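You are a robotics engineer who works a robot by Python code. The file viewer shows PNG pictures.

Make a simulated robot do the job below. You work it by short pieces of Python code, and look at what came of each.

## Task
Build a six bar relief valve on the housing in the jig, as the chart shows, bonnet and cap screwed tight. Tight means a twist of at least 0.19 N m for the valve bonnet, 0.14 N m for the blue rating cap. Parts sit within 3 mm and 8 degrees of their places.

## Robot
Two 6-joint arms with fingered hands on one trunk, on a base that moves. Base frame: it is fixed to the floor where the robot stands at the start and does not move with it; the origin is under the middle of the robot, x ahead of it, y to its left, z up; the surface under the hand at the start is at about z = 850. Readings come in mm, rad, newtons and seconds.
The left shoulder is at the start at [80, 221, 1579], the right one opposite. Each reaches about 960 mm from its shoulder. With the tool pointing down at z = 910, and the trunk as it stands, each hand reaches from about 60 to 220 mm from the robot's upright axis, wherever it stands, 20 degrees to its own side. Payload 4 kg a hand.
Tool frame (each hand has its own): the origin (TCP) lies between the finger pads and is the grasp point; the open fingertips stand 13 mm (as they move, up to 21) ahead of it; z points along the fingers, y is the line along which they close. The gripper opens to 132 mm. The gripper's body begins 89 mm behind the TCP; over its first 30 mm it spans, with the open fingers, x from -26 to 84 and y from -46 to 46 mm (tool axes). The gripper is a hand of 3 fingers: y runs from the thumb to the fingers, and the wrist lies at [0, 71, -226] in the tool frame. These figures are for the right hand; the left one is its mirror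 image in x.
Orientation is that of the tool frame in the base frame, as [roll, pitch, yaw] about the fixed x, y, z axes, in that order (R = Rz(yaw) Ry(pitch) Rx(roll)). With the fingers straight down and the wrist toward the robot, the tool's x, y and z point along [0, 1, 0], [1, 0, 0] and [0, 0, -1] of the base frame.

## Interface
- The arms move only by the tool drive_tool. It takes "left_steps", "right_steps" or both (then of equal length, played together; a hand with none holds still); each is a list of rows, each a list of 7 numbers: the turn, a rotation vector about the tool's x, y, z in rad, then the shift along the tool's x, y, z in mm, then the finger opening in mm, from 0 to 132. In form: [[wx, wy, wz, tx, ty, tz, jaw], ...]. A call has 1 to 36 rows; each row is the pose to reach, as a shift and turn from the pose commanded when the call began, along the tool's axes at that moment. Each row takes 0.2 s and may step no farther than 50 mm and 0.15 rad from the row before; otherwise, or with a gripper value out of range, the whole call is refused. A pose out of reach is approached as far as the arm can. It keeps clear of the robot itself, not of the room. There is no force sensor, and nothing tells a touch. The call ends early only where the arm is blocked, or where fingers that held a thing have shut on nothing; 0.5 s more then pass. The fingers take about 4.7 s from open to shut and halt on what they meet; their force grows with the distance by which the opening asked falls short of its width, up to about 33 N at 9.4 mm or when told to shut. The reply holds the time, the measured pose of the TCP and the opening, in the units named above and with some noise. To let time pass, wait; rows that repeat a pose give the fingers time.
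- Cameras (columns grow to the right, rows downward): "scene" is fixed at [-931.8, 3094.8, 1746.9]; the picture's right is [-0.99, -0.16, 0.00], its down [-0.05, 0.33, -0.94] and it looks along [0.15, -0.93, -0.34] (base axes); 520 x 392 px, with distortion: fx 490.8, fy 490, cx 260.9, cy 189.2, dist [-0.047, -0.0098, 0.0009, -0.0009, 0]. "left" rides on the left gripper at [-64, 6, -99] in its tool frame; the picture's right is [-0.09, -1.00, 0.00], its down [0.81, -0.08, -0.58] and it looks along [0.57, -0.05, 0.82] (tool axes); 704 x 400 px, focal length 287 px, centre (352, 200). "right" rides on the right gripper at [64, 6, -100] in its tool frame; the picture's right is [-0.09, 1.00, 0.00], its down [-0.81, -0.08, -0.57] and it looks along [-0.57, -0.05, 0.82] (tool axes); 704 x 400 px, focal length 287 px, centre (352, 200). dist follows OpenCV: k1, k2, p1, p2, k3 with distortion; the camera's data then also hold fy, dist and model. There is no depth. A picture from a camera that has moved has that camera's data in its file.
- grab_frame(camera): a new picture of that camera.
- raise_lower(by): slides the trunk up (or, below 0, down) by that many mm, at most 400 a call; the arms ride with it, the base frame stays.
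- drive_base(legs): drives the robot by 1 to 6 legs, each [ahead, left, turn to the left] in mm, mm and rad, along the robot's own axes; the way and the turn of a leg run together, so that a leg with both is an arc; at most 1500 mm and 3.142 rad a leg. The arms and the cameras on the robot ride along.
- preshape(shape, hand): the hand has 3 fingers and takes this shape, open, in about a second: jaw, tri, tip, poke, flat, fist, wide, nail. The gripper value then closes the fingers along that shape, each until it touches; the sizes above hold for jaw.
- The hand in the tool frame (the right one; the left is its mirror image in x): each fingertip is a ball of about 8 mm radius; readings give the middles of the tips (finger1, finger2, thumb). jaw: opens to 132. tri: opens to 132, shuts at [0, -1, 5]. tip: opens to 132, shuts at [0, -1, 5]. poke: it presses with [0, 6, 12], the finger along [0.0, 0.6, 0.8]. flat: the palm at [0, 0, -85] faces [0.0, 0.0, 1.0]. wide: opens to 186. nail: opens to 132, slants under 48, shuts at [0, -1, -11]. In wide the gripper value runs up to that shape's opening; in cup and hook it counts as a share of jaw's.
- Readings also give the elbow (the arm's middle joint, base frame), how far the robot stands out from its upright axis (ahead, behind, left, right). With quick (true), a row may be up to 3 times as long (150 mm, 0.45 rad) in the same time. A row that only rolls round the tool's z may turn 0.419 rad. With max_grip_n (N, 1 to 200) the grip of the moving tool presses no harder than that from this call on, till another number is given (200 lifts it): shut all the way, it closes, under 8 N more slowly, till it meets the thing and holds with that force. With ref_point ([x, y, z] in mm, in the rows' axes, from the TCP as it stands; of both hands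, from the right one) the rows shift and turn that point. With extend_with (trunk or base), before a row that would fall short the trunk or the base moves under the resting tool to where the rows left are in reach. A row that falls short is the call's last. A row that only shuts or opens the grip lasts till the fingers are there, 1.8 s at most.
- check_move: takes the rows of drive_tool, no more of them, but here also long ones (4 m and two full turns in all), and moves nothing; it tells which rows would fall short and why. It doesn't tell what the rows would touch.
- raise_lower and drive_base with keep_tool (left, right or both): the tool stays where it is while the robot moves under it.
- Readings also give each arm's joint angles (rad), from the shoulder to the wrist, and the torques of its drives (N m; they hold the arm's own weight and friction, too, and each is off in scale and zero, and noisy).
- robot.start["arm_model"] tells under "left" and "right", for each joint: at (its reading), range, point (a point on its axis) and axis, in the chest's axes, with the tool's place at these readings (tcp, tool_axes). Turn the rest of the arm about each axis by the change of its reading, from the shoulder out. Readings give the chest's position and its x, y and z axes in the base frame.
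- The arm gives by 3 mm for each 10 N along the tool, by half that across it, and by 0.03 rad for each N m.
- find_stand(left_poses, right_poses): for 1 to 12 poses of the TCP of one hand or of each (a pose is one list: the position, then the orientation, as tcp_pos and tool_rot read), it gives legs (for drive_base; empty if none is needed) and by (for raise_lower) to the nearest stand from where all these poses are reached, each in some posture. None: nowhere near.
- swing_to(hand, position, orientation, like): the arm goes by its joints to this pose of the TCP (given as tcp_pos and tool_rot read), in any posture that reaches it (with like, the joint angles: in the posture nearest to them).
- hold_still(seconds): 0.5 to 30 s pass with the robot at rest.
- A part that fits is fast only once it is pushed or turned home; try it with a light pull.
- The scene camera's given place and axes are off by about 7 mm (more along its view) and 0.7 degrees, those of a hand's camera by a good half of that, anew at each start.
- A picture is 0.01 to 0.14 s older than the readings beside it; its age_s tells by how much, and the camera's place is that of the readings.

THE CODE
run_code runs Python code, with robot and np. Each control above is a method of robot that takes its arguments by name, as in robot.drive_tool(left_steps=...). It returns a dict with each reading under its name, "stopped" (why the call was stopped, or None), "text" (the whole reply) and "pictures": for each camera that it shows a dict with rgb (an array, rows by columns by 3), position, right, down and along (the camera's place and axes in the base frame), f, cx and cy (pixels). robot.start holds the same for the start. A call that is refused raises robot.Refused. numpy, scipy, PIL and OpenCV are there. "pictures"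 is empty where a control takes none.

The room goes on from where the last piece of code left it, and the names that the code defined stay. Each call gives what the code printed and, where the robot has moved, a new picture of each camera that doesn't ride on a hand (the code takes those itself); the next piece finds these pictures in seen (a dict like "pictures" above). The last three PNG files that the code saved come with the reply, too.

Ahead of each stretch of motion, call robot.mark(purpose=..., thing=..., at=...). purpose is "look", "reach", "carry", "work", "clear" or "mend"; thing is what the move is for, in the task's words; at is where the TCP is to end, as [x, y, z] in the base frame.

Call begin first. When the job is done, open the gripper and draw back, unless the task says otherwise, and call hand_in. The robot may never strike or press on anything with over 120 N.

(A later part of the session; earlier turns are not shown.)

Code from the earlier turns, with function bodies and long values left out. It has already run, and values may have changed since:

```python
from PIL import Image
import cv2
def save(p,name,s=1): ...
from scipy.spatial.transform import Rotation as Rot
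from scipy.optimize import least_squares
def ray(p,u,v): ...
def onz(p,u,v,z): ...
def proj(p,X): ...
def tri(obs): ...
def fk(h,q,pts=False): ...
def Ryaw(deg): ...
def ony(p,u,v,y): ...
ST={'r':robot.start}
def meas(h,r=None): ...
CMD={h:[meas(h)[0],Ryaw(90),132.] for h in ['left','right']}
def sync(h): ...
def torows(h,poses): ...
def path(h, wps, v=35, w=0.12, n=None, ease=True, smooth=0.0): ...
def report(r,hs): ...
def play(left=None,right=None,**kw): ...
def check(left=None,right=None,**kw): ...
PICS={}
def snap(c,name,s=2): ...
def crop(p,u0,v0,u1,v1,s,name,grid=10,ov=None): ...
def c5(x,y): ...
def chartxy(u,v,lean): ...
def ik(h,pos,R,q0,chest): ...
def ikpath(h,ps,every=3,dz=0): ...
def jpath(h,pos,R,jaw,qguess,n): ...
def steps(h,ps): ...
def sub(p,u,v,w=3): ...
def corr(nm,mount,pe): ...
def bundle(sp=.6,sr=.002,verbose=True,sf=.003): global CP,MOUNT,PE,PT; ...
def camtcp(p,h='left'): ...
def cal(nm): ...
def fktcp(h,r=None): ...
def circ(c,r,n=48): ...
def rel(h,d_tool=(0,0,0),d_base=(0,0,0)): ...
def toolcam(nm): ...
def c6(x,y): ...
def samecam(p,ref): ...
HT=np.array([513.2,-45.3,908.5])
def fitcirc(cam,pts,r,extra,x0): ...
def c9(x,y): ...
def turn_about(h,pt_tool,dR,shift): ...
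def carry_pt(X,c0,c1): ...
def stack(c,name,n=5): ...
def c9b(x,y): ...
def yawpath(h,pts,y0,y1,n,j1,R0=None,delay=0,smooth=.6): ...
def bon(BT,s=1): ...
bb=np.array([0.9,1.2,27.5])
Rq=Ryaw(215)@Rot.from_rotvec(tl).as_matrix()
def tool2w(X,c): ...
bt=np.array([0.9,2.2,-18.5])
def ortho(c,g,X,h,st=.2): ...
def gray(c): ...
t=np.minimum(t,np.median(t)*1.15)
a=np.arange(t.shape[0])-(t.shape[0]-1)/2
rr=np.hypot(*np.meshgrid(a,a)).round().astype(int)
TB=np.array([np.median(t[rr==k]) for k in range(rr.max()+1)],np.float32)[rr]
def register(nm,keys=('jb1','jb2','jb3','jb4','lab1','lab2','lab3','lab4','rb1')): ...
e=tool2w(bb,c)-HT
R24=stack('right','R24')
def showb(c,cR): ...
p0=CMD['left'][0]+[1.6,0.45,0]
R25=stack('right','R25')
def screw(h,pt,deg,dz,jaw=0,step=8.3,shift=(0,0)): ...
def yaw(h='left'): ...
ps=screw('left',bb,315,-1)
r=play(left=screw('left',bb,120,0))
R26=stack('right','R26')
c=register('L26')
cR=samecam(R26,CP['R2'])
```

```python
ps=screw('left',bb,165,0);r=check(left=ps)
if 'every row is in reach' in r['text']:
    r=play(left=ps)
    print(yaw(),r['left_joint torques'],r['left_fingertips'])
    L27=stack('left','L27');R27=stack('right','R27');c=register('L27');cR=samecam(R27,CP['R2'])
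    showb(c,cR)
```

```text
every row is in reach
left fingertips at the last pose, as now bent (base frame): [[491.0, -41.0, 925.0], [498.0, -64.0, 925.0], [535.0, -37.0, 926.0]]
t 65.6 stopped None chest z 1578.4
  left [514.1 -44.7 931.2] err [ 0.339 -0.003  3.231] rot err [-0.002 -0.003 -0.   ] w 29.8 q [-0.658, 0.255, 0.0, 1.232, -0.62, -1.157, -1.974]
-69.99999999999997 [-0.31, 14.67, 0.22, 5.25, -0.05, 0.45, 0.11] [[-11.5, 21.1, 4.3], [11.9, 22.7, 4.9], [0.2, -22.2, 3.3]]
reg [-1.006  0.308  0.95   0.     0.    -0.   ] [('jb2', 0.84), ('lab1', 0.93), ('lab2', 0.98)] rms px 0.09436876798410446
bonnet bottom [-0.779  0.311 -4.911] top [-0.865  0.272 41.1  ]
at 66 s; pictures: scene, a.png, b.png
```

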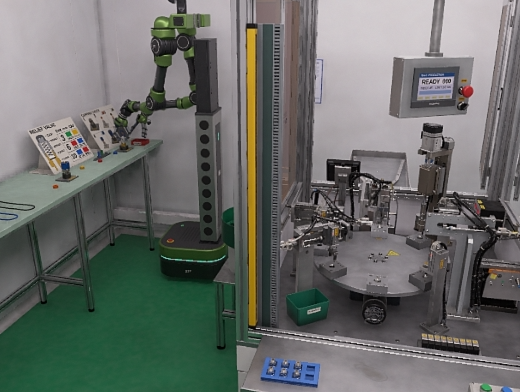

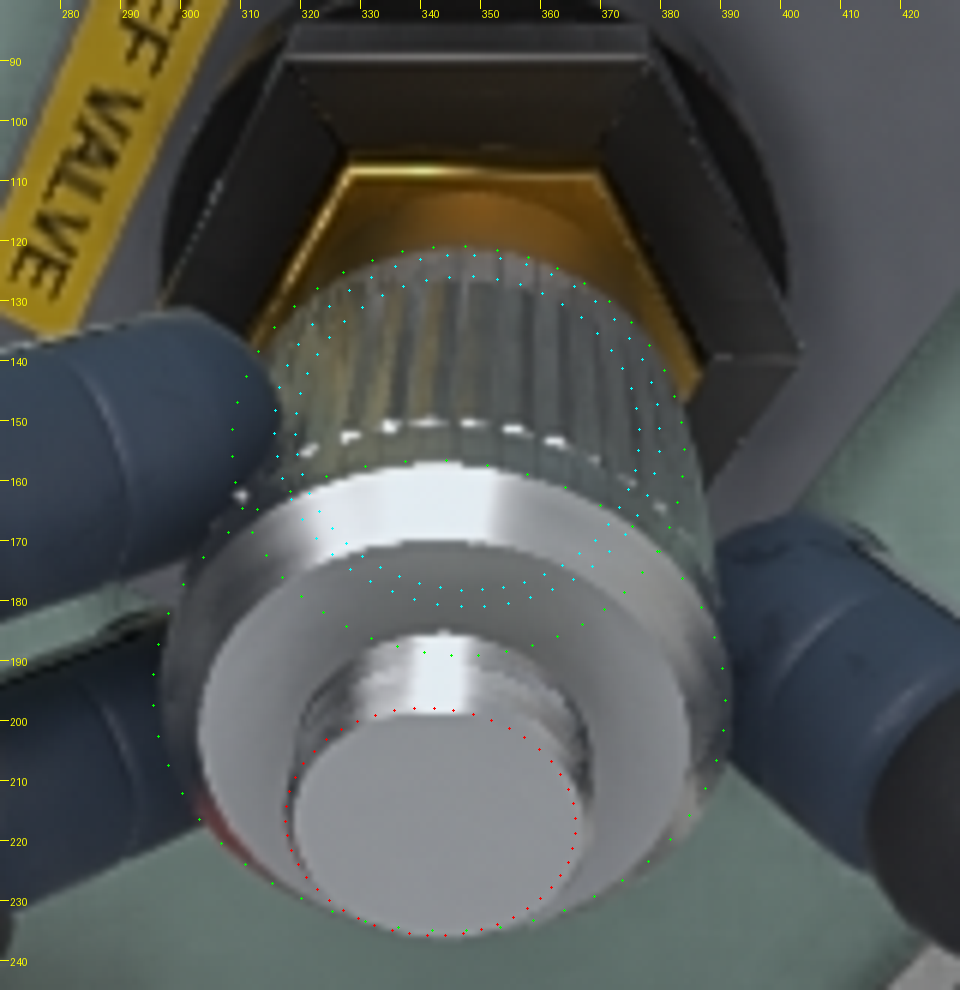

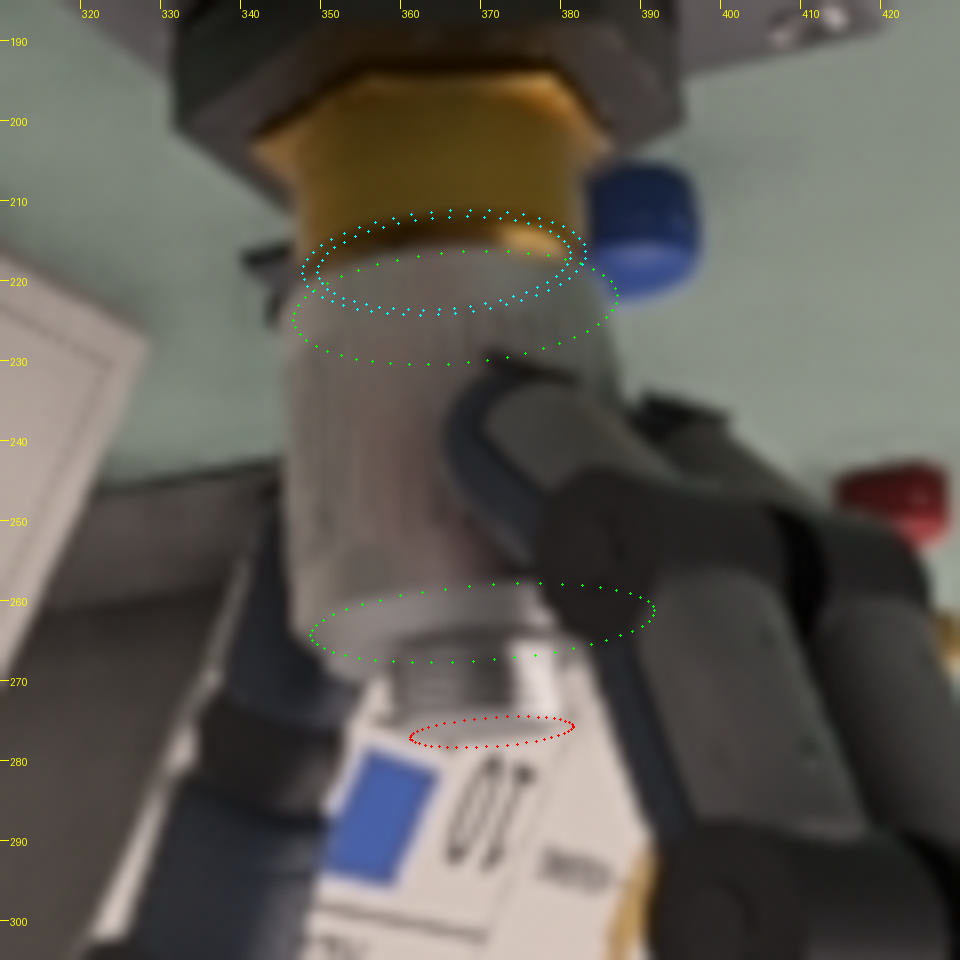

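```python
def prof(p,u0,u1,v0,v1):
    return p['rgb'][v0:v1,u0:u1].astype(float).mean(1)
def edges(nm):
    a=prof(PICS[nm],362,369,188,224)
    b=a[:,2];lo=b[20:25].min();hi=b[32:35].mean();m=(lo+hi)/2
    i=20+np.argmax(b[20:]>m);e=188+i-1+(m-b[i-1])/(b[i]-b[i-1])+.5
    rr=a[:,0];k=np.argmin(rr[:9]);m=(rr[k]+rr[k+3:k+5].mean())/2;i=k+np.argmax(rr[k:]>m);h=188+i-1+(m-rr[i-1])/(rr[i]-rr[i-1])+.5
    return round(e,2),round(h,2),round(e-h,2)
for nm in ['R25','R26','R27']: print(nm,edges(nm))
dv=CP['R2']['position']-HT;dv[2]=0;dv/=np.linalg.norm(dv)
for z in [-10.5,-8,-6,-4]: print(z,proj(CP['R2'],HT+dv*17.8+[0,0,z]))
print(prof(PICS['R23'],362,369,206,228)[:,0].round())
print(proj(CP['R2'],HT+dv*14.2+[0,0,-10.5]),proj(CP['R2'],HT+dv*16+[0,0,-10.5]))
```

```text
R25 (np.float64(216.58), np.float64(188.71), np.float64(27.87))
R26 (np.float64(216.26), np.float64(194.85), np.float64(21.41))
R27 (np.float64(215.66), np.float64(194.57), np.float64(21.09))
-10.5 [[364.897 210.606]]
-8 [[365.124 213.352]]
-6 [[365.307 215.566]]
-4 [[365.492 217.797]]
[ 83.  83.  83.  83.  81.  73.  76.  91.  94.  99. 101. 107. 110. 110. 117. 117. 118. 108.  81.  59.  46.  42.]
[[365.031 212.224]] [[364.964 211.42 ]]
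at 66 s; pictures: none, as the robot has not moved
```

```python
def torows(h,poses):
    p0,R0,_=CMD[h];out=[];prev=np.zeros(3)
    for p,R,j in poses:
        w=Rot.from_matrix(R0.T@R).as_rotvec();a=np.linalg.norm(w)
        if a>1e-6:
            w2=w*(a-2*np.pi)/a
            if np.linalg.norm(w2-prev)<np.linalg.norm(w-prev): w=w2
        prev=w;out.append([*map(float,w),*map(float,R0.T@(np.array(p)-p0)),float(j)])
    return out
ps=screw('left',bb,38,0);r=check(left=ps)
if 'every row is in reach' in r['text']:
    r=play(left=ps)
    print(yaw(),r['left_joint torques'],r['left_fingertips'])
    L28=stack('left','L28');R28=stack('right','R28');c=register('L28');cR=samecam(R28,CP['R2'])
    showb(c,cR);print(edges('R28'));print(r['text'])
```

```text
every row is in reach
left fingertips at the last pose, as now bent (base frame): [[499.0, -28.0, 926.0], [491.0, -50.0, 925.0], [536.0, -53.0, 926.0]]
t 67.2 stopped None chest z 1578.4
  left [516.  -44.9 931.2] err [1.633 0.943 3.231] rot err [ 0.002 -0.01  -0.002] w 29.8 q [-0.588, 0.178, 0.0, 1.333, -0.232, -0.857, -2.779]
-107.99999999999997 [0.03, 12.49, 0.39, 6.12, 0.38, 0.57, 0.07] [[-11.5, 21.1, 4.3], [11.9, 22.7, 4.9], [0.2, -22.2, 3.3]]
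reg [-1.685 -0.976  0.733 -0.     0.     0.001] [('jb1', 0.81), ('jb2', 0.83), ('lab2', 0.98)] rms px 0.17896837990865888
bonnet bottom [-0.279  0.606 -4.843] top [-0.741  0.441 41.165]
(np.float64(215.42), np.float64(194.67), np.float64(20.75))
time_s: 67.2
left_tcp_pos: [516.0, -44.9, 931.2]
left_tool_rot: [3.13, 0.005, -1.887]
left_gripper_width: 29.8
left_shape: jaw
left_fingertips: [[-11.5, 21.1, 4.3], [11.9, 22.7, 4.9], [0.2, -22.2, 3.3]]
left_joint angles: [-0.588, 0.178, 0.0, 1.333, -0.232, -0.857, -2.779]
left_joint torques: [0.03, 12.49, 0.39, 6.12, 0.38, 0.57, 0.07]
left_elbow: [170.7, 160.8, 1215.2]
right_tcp_pos: [460.9, -162.7, 937.5]
right_tool_rot: [3.137, 0.527, -2.009]
right_gripper_width: 131.8
right_shape: jaw
right_fingertips: [[12.0, 75.0, 5.1], [-12.4, 73.9, 5.2], [0.0, -75.8, 5.0]]
right_joint angles: [0.054, -0.281, 0.0, 1.74, 0.201, -0.63, -2.674]
right_joint torques: [0.58, 4.97, 1.12, 8.66, 0.12, 0.76, 0.31]
right_elbow: [13.9, -217.1, 1205.4]
left joints allow a turn about the tool's z of: [0.0, -5.934]
trunk travel left (down, up): [-831.0, 9.0]
robot x, y, heading: [-0.2, -1.1, 0.0]
stands out: [581.0, 290.0, 320.0, 297.0]
chest position: [0.9, -0.2, 1578.4]
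chest axes: [[1.0, 0.0, -0.0013], [0.0, 1.0, 0.0003], [0.0013, -0.0003, 1.0]]
at 67 s; pictures: scene, a.png, b.png
```

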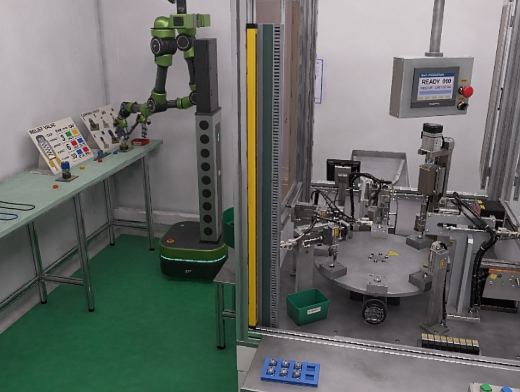

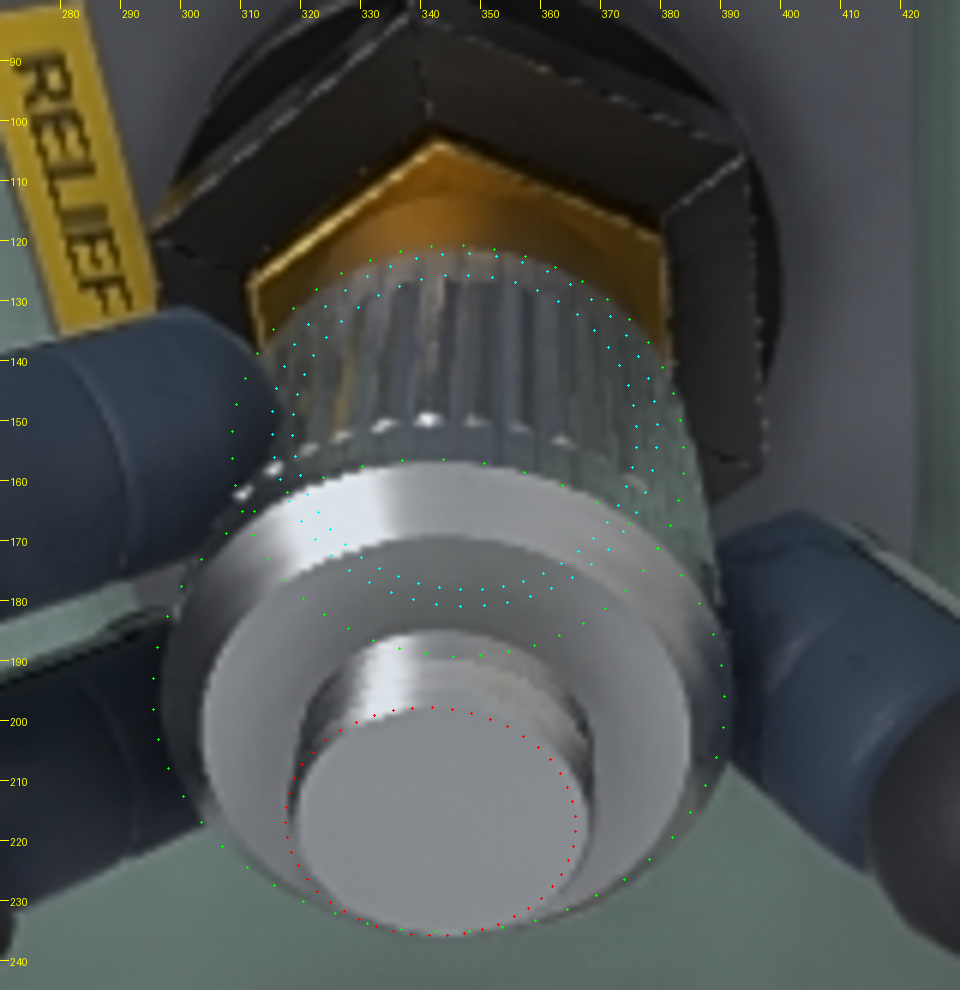

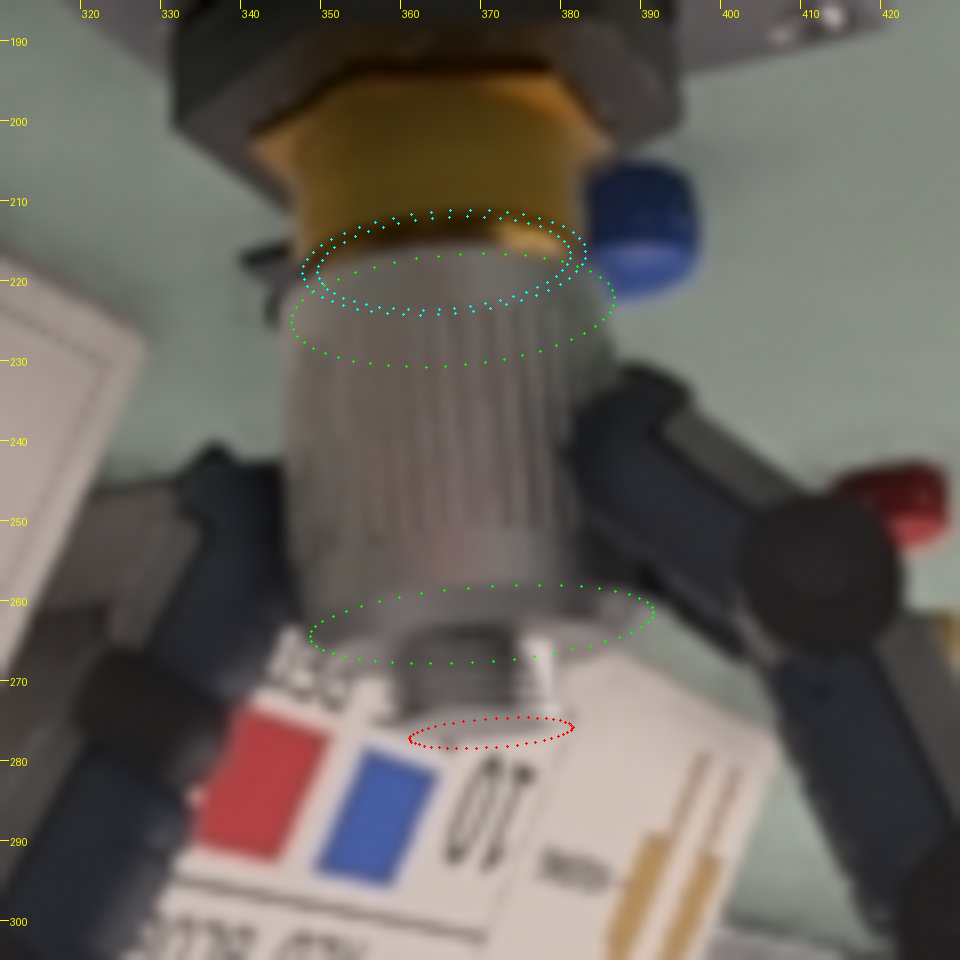

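```python
ax_t=np.array([0.9,1.2,5.])
CC=np.array([512.4,-46.15])
def at_axis(y,z,jaw,ax=None):
    R=Ryaw(y);ax=ax_t if ax is None else ax;return (np.r_[CC-(R@ax)[:2],z],R,jaw)
def roll(y0,y1,z0,z1,j0,j1,step,ax=None):
    n=int(np.ceil(abs(y1-y0)/step))+1;ws=np.ones(n);ws[0]=ws[-1]=.5;ss=np.cumsum(ws)/ws.sum()
    return [at_axis(y0+(y1-y0)*s,z0+(z1-z0)*s,j0+(j1-j0)*s,ax) for s in ss]
z0=CMD['left'][0][2]
ps=roll(-108,222,z0,z0+1.5,48,48,15)
r=check(left=ps)
if 'every row is in reach' in r['text']:
    r=play(left=[(CMD['left'][0],CMD['left'][1],48)])
    try: r=play(left=ps)
    except robot.Refused as e: print('refused',e)
    L29=stack('left','L29');R29=stack('right','R29');c=register('L29');cR=samecam(R29,CP['R2'])
    showb(c,cR);print(edges('R29'),r['left_joint torques'])
```

```text
every row is in reach
left fingertips at the last pose, as now bent (base frame): [[510.0, -23.0, 927.0], [491.0, -38.0, 926.0], [530.0, -63.0, 928.0]]
t 68.4 stopped None chest z 1578.4
  left [515.  -46.  930.5] err [ 0.633 -0.157  2.531] rot err [-0.    -0.01  -0.001] w 48.5 q [-0.588, 0.18, 0.0, 1.33, -0.232, -0.855, -2.777]
t 73.7 stopped None chest z 1578.0
  left [515.1 -47.5 931.9] err [ 1.228 -1.06   2.431] rot err [-0.002 -0.003 -0.002] w 48.4 q [-0.508, 0.173, 0.0, 1.34, 0.281, -0.857, 2.697]
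reg [-0.036  0.309  1.678  0.     0.     0.001] [('jb1', 0.83), ('jb3', 0.86), ('lab2', 0.96)] rms px 0.23106924957627062
bonnet bottom [ 0.571 -0.641 -3.657] top [-0.31   0.169 42.338]
(np.float64(215.62), np.float64(194.51), np.float64(21.11)) [0.19, 14.34, 0.46, 7.07, 0.19, 0.42, 0.02]
at 74 s; pictures: scene, a.png, b.png
```

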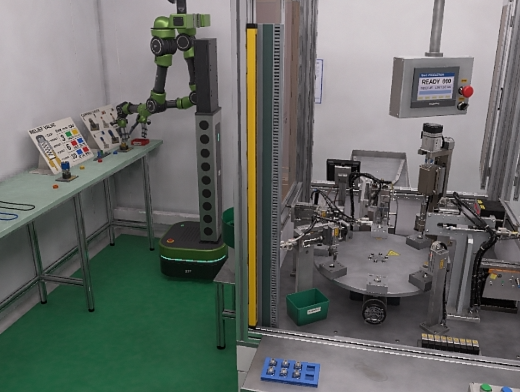

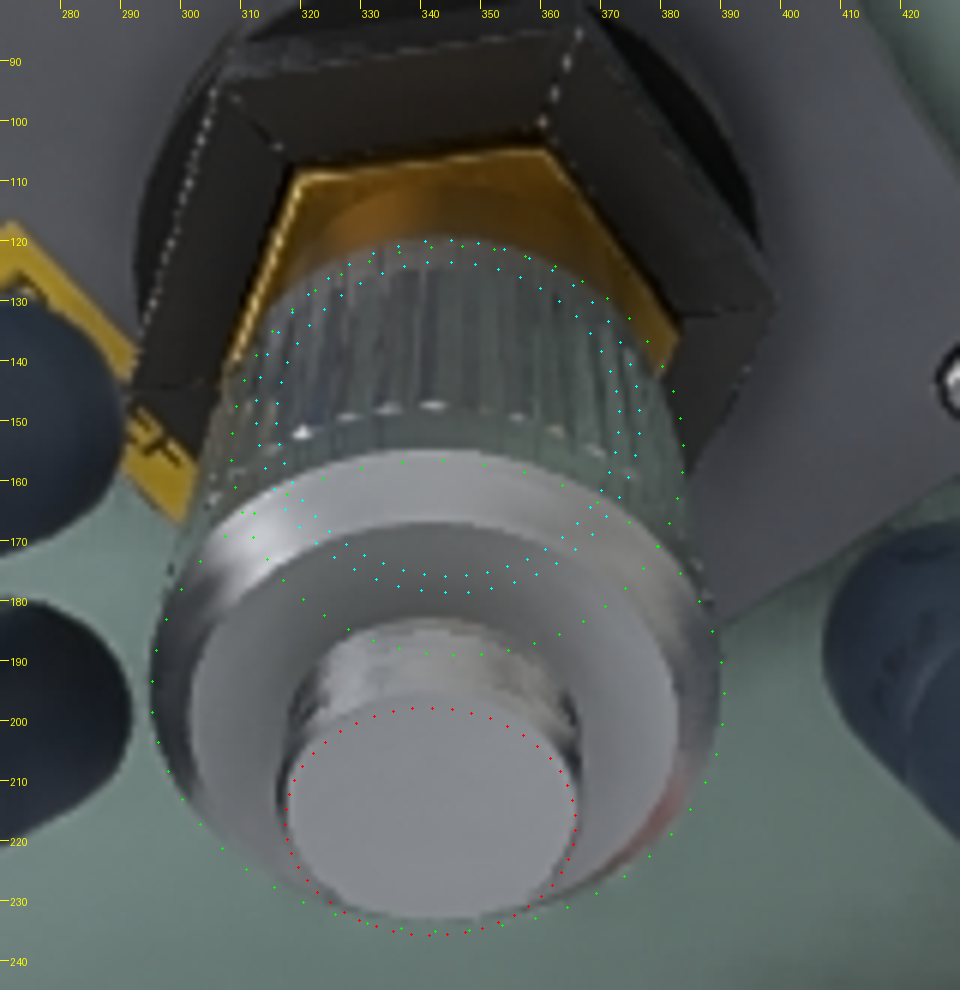

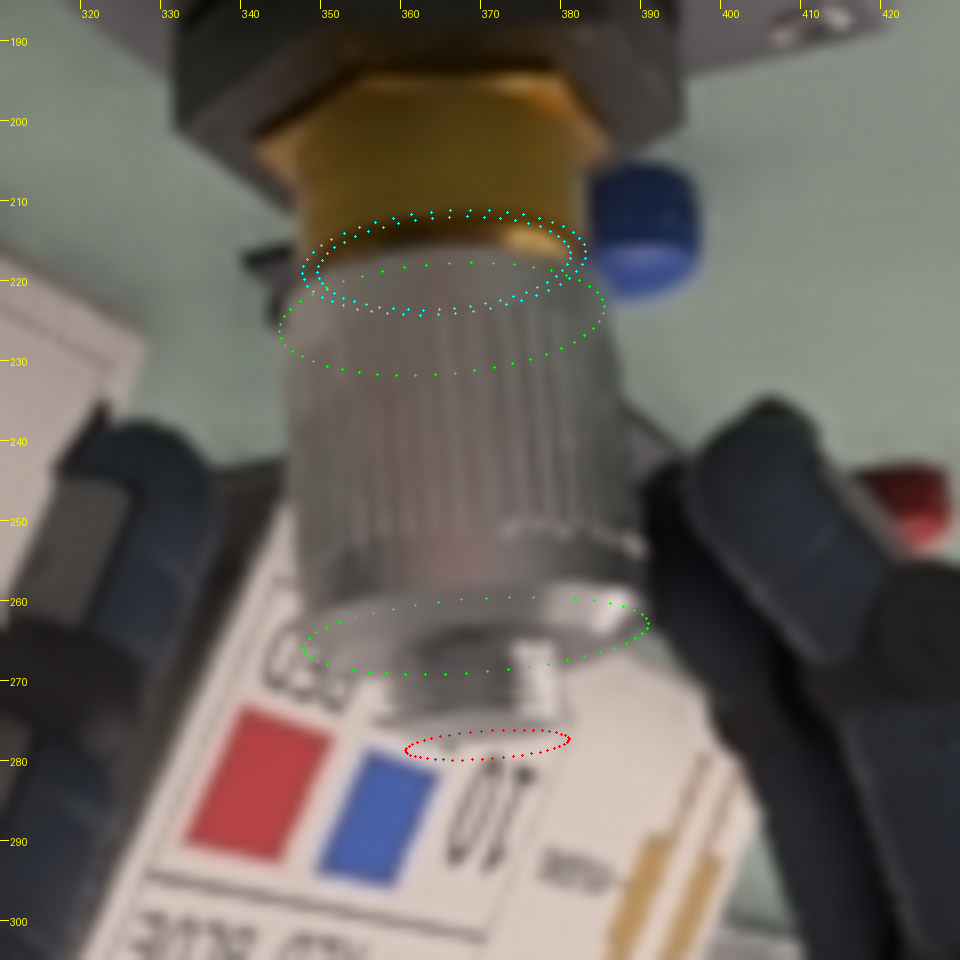

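```python
def knurl(nm,ctr,r,z0,z1,N=None):
    c=toolcam(nm);a=np.radians(np.arange(140,220,.25));zs=np.linspace(z0,z1,24)
    G=np.stack([ctr[0]+r*np.cos(a)[None]+0*zs[:,None],ctr[1]+r*np.sin(a)[None]+0*zs[:,None],zs[:,None]+0*a[None]],-1)
    uv=(proj(c,G.reshape(-1,3)).reshape(len(zs),len(a),2)-.5).astype(np.float32)
    im=cv2.remap(c['rgb'],uv[...,0],uv[...,1],cv2.INTER_CUBIC)
    return im
LOG=[]
def look(k):
    r=ST['r'];L=stack('left','L%d'%k,3);R=stack('right','R%d'%k,4)
    p,Rm=meas('left');print('   yaw',round(yaw()),'tq',r['left_joint torques'],'tips',r['left_fingertips'],'edge',[float(x) for x in edges('R%d'%k)])
    LOG.append((k,yaw(),r['left_joint angles'],r['left_joint torques']))
def sheet(ks,name='a.png',box=(280,110,410,245),s=3,cam='L'):
    ims=[np.array(crop(PICS[cam+str(k)],*box,s,None,grid=20)) for k in ks]
    Image.fromarray(np.concatenate(ims,1)).save(name)
r=play(left=[(CMD['left'][0],CMD['left'][1],0)],max_grip_n=12);look(30)
z=CMD['left'][0][2]
r=play(left=roll(222,107,z,z-1.5,0,0,12));look(31)
sheet([30,31],s=5);sheet([30,31],'b.png',(330,185,410,290),7,'R')
```

```text
t 75.3 stopped None chest z 1578.0
  left [514.8 -47.3 931.4] err [ 0.928 -0.86   1.931] rot err [-0.002 -0.    -0.002] w 28.5 q [-0.508, 0.173, 0.0, 1.339, 0.281, -0.857, 2.697]
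   yaw -138 tq [0.28, 15.53, 0.43, 7.27, 0.33, 0.77, 0.01] tips [[-11.7, 21.8, 4.8], [12.7, 22.8, 4.5], [0.4, -21.7, 4.2]] edge [215.47, 194.92, 20.55]
t 78.1 stopped None chest z 1578.0
  left [511.7 -46.5 929.9] err [0.184 0.862 1.931] rot err [-0.008  0.    -0.007] w 28.4 q [-0.457, 0.572, 0.0, 0.73, 0.475, -1.82, 0.74]
   yaw 107 tq [-0.27, 19.9, 0.34, 5.04, 0.5, 0.34, -0.31] tips [[-11.7, 21.8, 4.8], [12.7, 22.8, 4.5], [0.2, -21.7, 3.1]] edge [214.74, 194.68, 20.06]
at 78 s; pictures: scene, a.png, b.png
```

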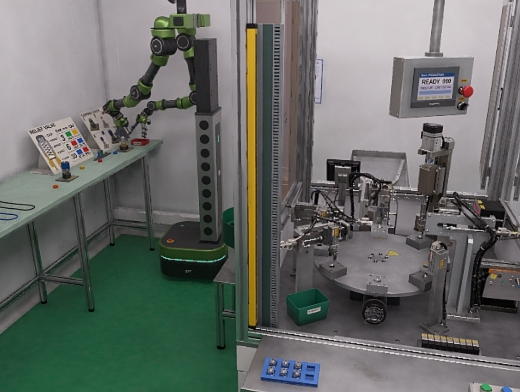

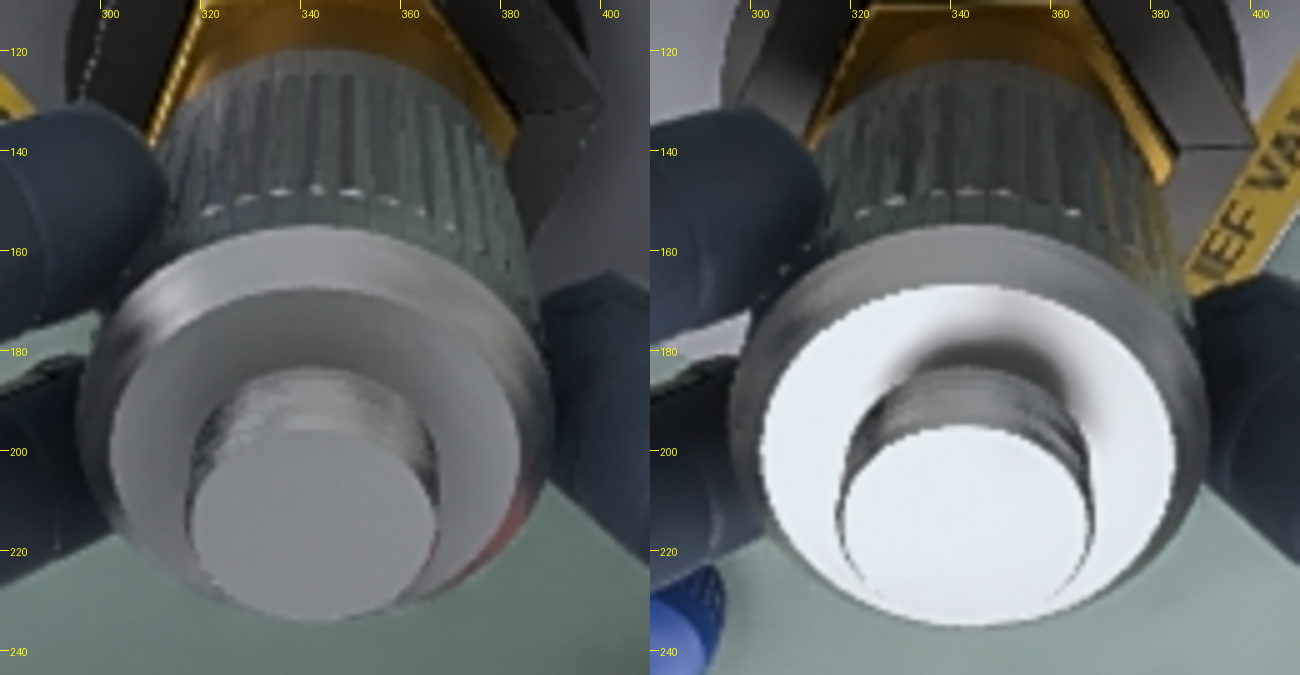

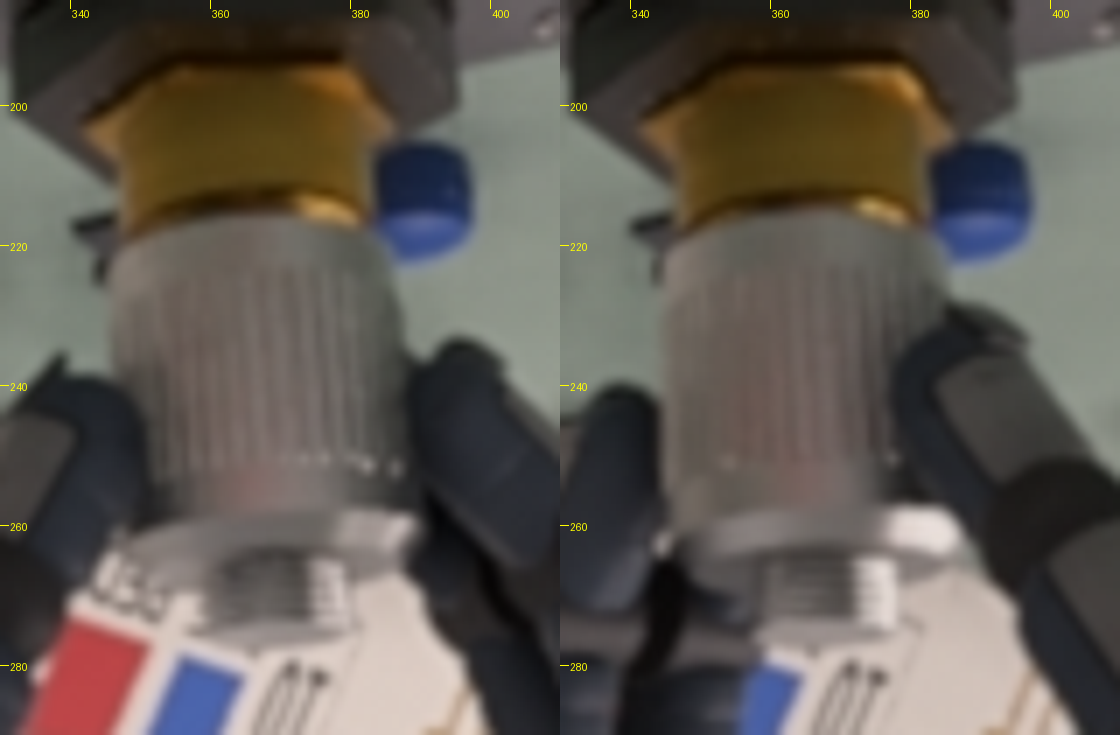

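```python
z=CMD['left'][0][2]
r=play(left=roll(107,2,z,z-.6,0,0,12));look(32)
z=CMD['left'][0][2]
r=play(left=roll(2,-103,z,z-.6,0,0,12));look(33)
sheet([31,32,33],s=4);sheet([31,32,33],'b.png',(330,185,410,290),6,'R')
```

```text
t 80.5 stopped None chest z 1578.3
  left [512.1 -45.  930.4] err [ 0.641 -0.018  3.031] rot err [-0.001  0.002 -0.001] w 28.9 q [-0.658, 0.539, 0.0, 0.787, -0.529, -1.785, -0.871]
   yaw 2 tq [-1.22, 18.73, 0.17, 5.85, 0.27, -0.03, -0.15] tips [[-11.7, 21.8, 4.8], [12.7, 22.8, 4.5], [0.2, -21.7, 3.1]] edge [214.24, 194.54, 19.7]
t 83.1 stopped None chest z 1578.6
  left [515.4 -45.1 929.1] err [1.628 0.443 2.331] rot err [-0.001 -0.005 -0.006] w 28.9 q [-0.6, 0.173, 0.0, 1.332, -0.314, -0.859, -2.646]
   yaw -103 tq [1.2, 12.21, 0.31, 6.31, -0.16, 0.47, -0.13] tips [[-11.7, 21.8, 4.8], [12.7, 22.8, 4.5], [0.2, -21.7, 3.1]] edge [214.17, 194.55, 19.62]
at 83 s; pictures: scene, a.png, b.png
```

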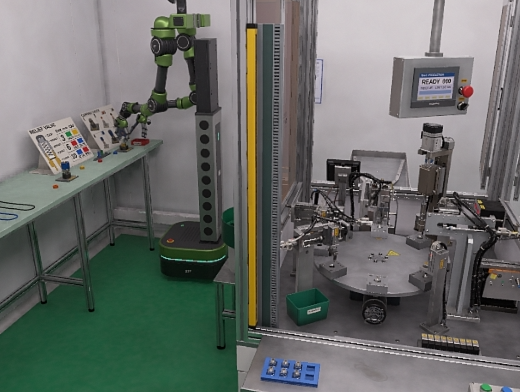

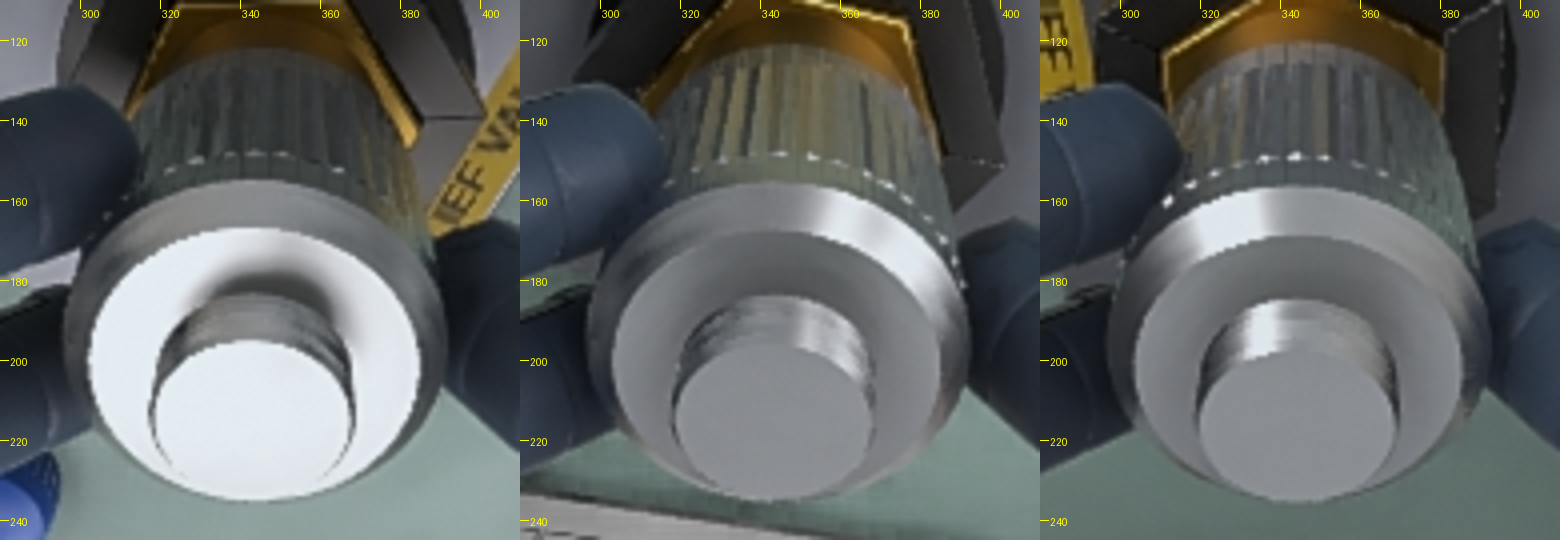

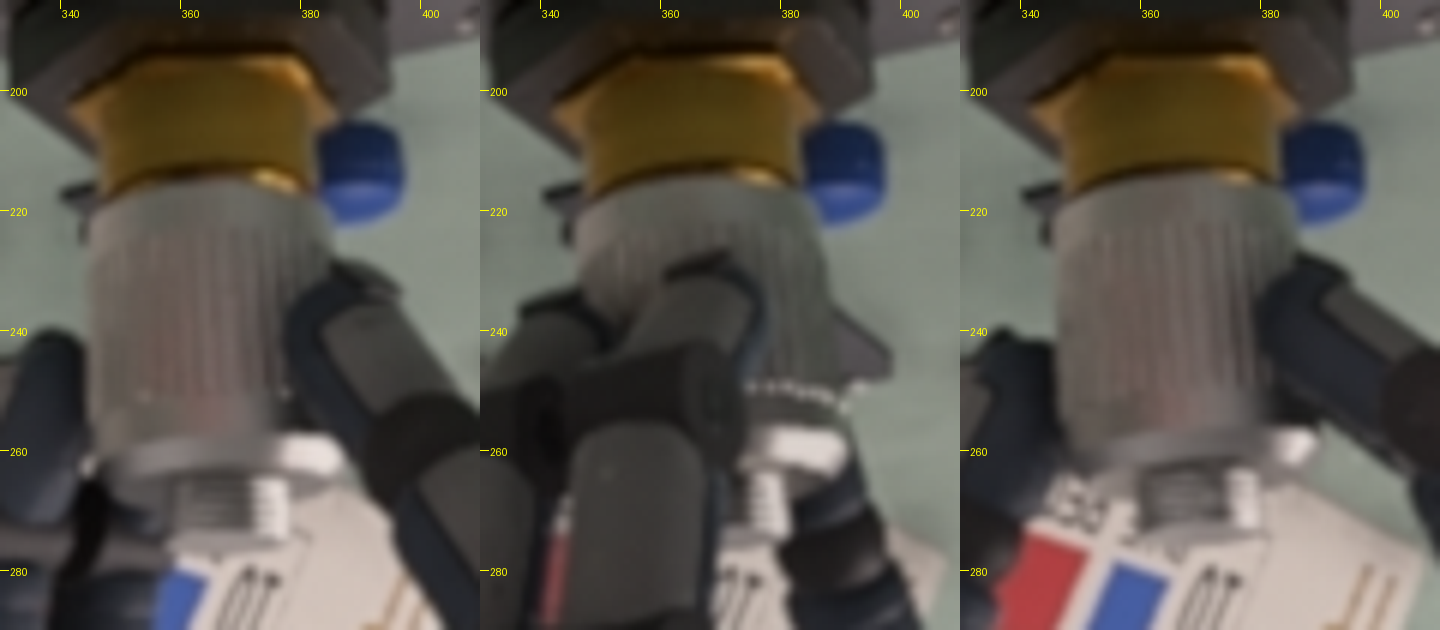

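```python
def regrip(y0,dz,opn,grip,ax=None,y1=222):
    z0=CMD['left'][0][2]
    play(left=[(CMD['left'][0],CMD['left'][1],opn)])
    play(left=roll(y0,y1,z0,z0+dz,opn,opn,17,ax))
    return play(left=[(CMD['left'][0],CMD['left'][1],0)],max_grip_n=grip)
r=regrip(-103,1.3,47,12);look(34)
z=CMD['left'][0][2]
r=play(left=roll(222,57,z,z-1.7,0,0,13));look(35)
sheet([34,35],s=5);sheet([34,35],'b.png',(330,185,410,290),7,'R')
```

```text
t 84.2 stopped None chest z 1578.6
  left [515.5 -44.1 929. ] err [1.728 1.443 2.231] rot err [ 0.    -0.008 -0.002] w 47.3 q [-0.6, 0.171, 0.0, 1.332, -0.314, -0.855, -2.644]
t 89.0 stopped None chest z 1578.6
  left [515.1 -45.9 930.9] err [1.228 0.54  2.831] rot err [-0.001 -0.001 -0.002] w 47.9 q [-0.508, 0.173, 0.0, 1.335, 0.281, -0.855, 2.697]
t 90.5 stopped None chest z 1578.6
  left [514.7 -46.8 929.9] err [ 0.828 -0.36   1.831] rot err [-0.001  0.002 -0.002] w 29.9 q [-0.508, 0.173, 0.0, 1.335, 0.281, -0.855, 2.697]
   yaw -138 tq [0.01, 14.62, 0.24, 7.21, 0.25, 0.83, 0.01] tips [[-11.9, 22.3, 4.3], [12.0, 21.3, 5.1], [0.6, -22.8, 2.7]] edge [214.11, 194.47, 19.63]
t 94.0 stopped None chest z 1578.3
  left [511.8 -45.9 929.1] err [0.897 0.351 2.731] rot err [-0.    -0.     0.002] w 30.4 q [-0.557, 0.705, 0.0, 0.487, -0.014, -1.887, -0.017]
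   yaw 57 tq [-1.13, 20.27, 0.25, 5.05, 0.52, -0.29, -0.14] tips [[-12.3, 20.3, 5.3], [11.8, 21.4, 5.4], [0.6, -22.8, 2.7]] edge [212.98, 194.9, 18.08]
at 94 s; pictures: scene, a.png, b.png
```

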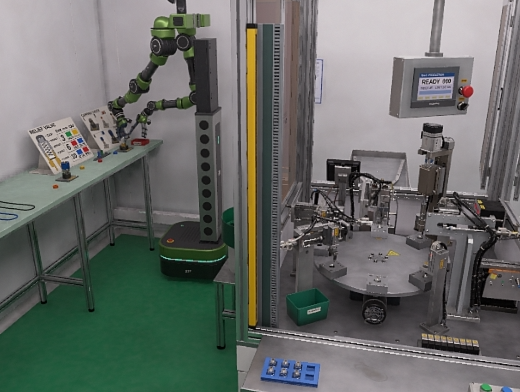

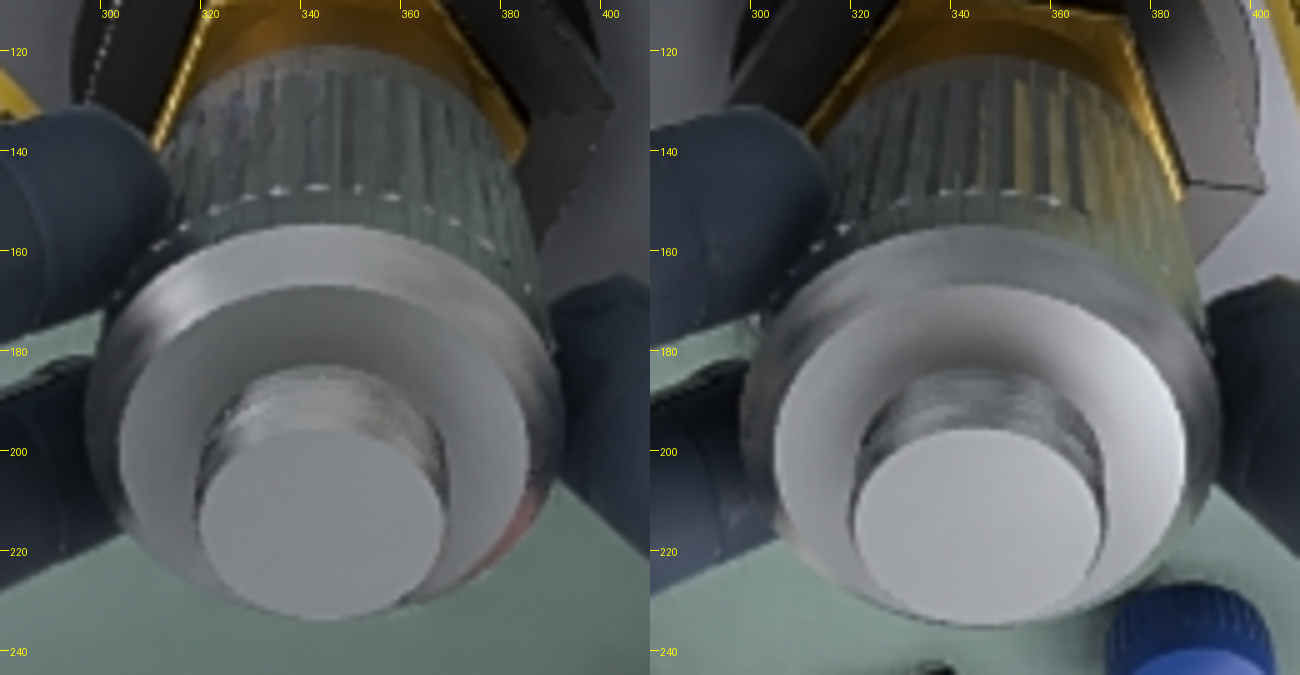

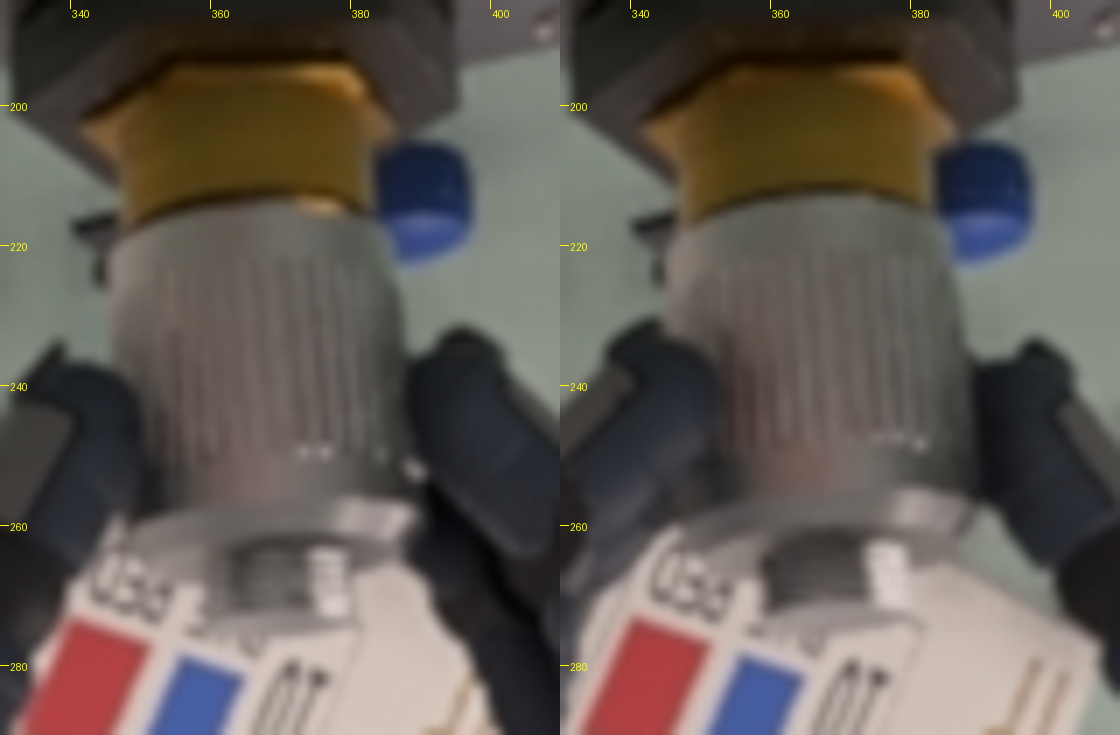

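```python
z=CMD['left'][0][2]
r=play(left=roll(57,-108,z,z-.7,0,0,13));look(36)
sheet([35,36],s=5);sheet([35,36],'b.png',(330,185,410,290),7,'R')
```

```text
t 97.4 stopped None chest z 1578.8
  left [515.3 -46.5 928.3] err [ 1.481 -0.835  2.631] rot err [ 0.002 -0.003 -0.001] w 29.2 q [-0.59, 0.168, 0.0, 1.335, -0.241, -0.834, -2.768]
   yaw -108 tq [0.03, 11.84, 0.18, 6.35, 0.03, 0.24, -0.03] tips [[-12.3, 20.3, 5.3], [11.8, 21.4, 5.4], [0.6, -22.8, 2.7]] edge [212.78, 194.55, 18.23]
at 97 s; pictures: scene, a.png, b.png
```

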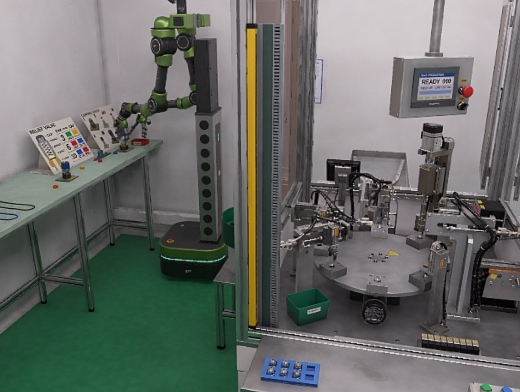

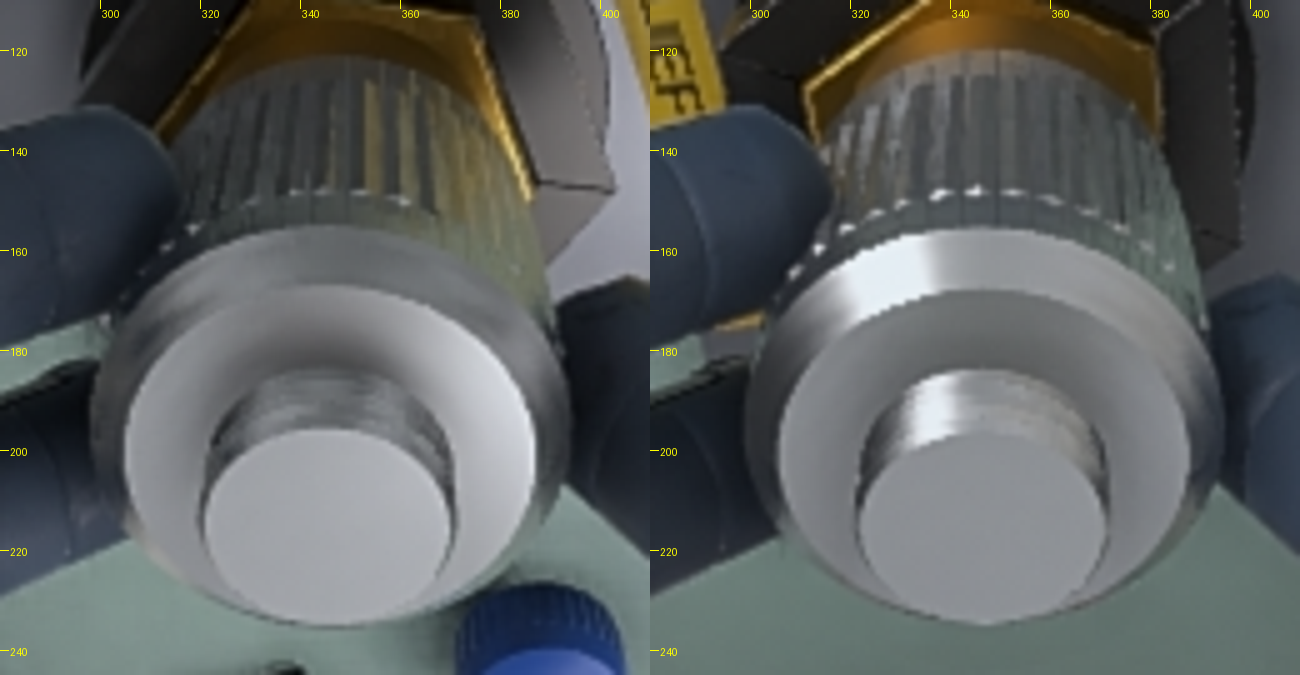

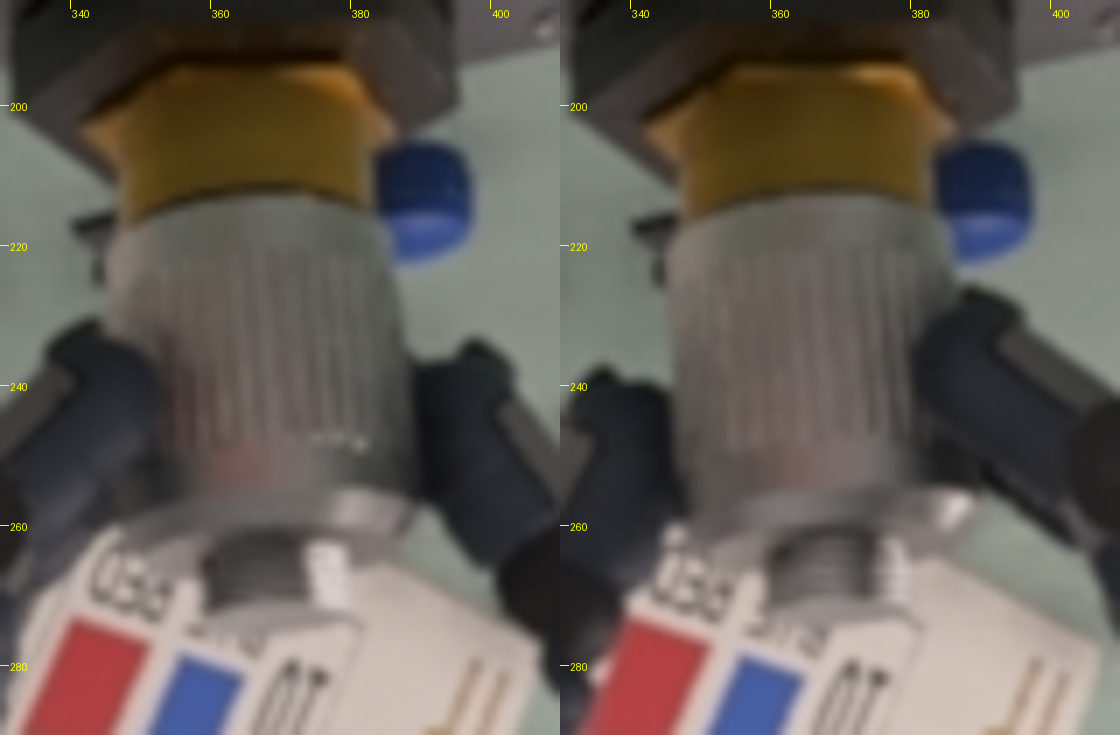

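```python
r=regrip(-108,1.3,47,12);look(37)
z=CMD['left'][0][2]
r=play(left=roll(222,57,z,z-1.8,0,0,13));look(38)
sheet([37,38],s=5);sheet([37,38],'b.png',(330,185,410,290),7,'R')
```

```text
t 98.6 stopped None chest z 1578.8
  left [513.8 -44.7 927.9] err [-0.019  0.965  2.231] rot err [ 0.002 -0.003 -0.003] w 47.5 q [-0.59, 0.168, 0.0, 1.333, -0.241, -0.833, -2.768]
t 103.5 stopped None chest z 1578.8
  left [514.6 -46.9 928.4] err [ 0.728 -0.46   1.431] rot err [-0.003 -0.001  0.003] w 47.8 q [-0.508, 0.173, 0.0, 1.332, 0.279, -0.848, 2.698]
t 105.1 stopped None chest z 1578.2
  left [514.4 -46.7 928.2] err [ 0.528 -0.26   1.231] rot err [-0.003 -0.001  0.003] w 29.0 q [-0.508, 0.173, 0.0, 1.332, 0.279, -0.848, 2.698]
   yaw -138 tq [0.06, 14.72, 0.33, 6.96, 0.24, 0.67, -0.01] tips [[-12.0, 22.1, 5.6], [11.3, 21.3, 5.3], [-0.5, -22.7, 3.3]] edge [212.72, 194.71, 18.01]
t 108.5 stopped None chest z 1578.6
  left [513.  -44.9 927.2] err [2.097 1.351 2.031] rot err [-0.006  0.002  0.001] w 28.9 q [-0.555, 0.712, 0.0, 0.469, -0.009, -1.876, -0.019]
   yaw 57 tq [-2.11, 20.31, 0.42, 4.99, 0.97, -0.13, -0.41] tips [[-11.8, 20.9, 4.9], [11.3, 21.3, 5.3], [-0.5, -22.7, 3.3]] edge [211.53, 194.77, 16.75]
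at 108 s; pictures: scene, a.png, b.png
```

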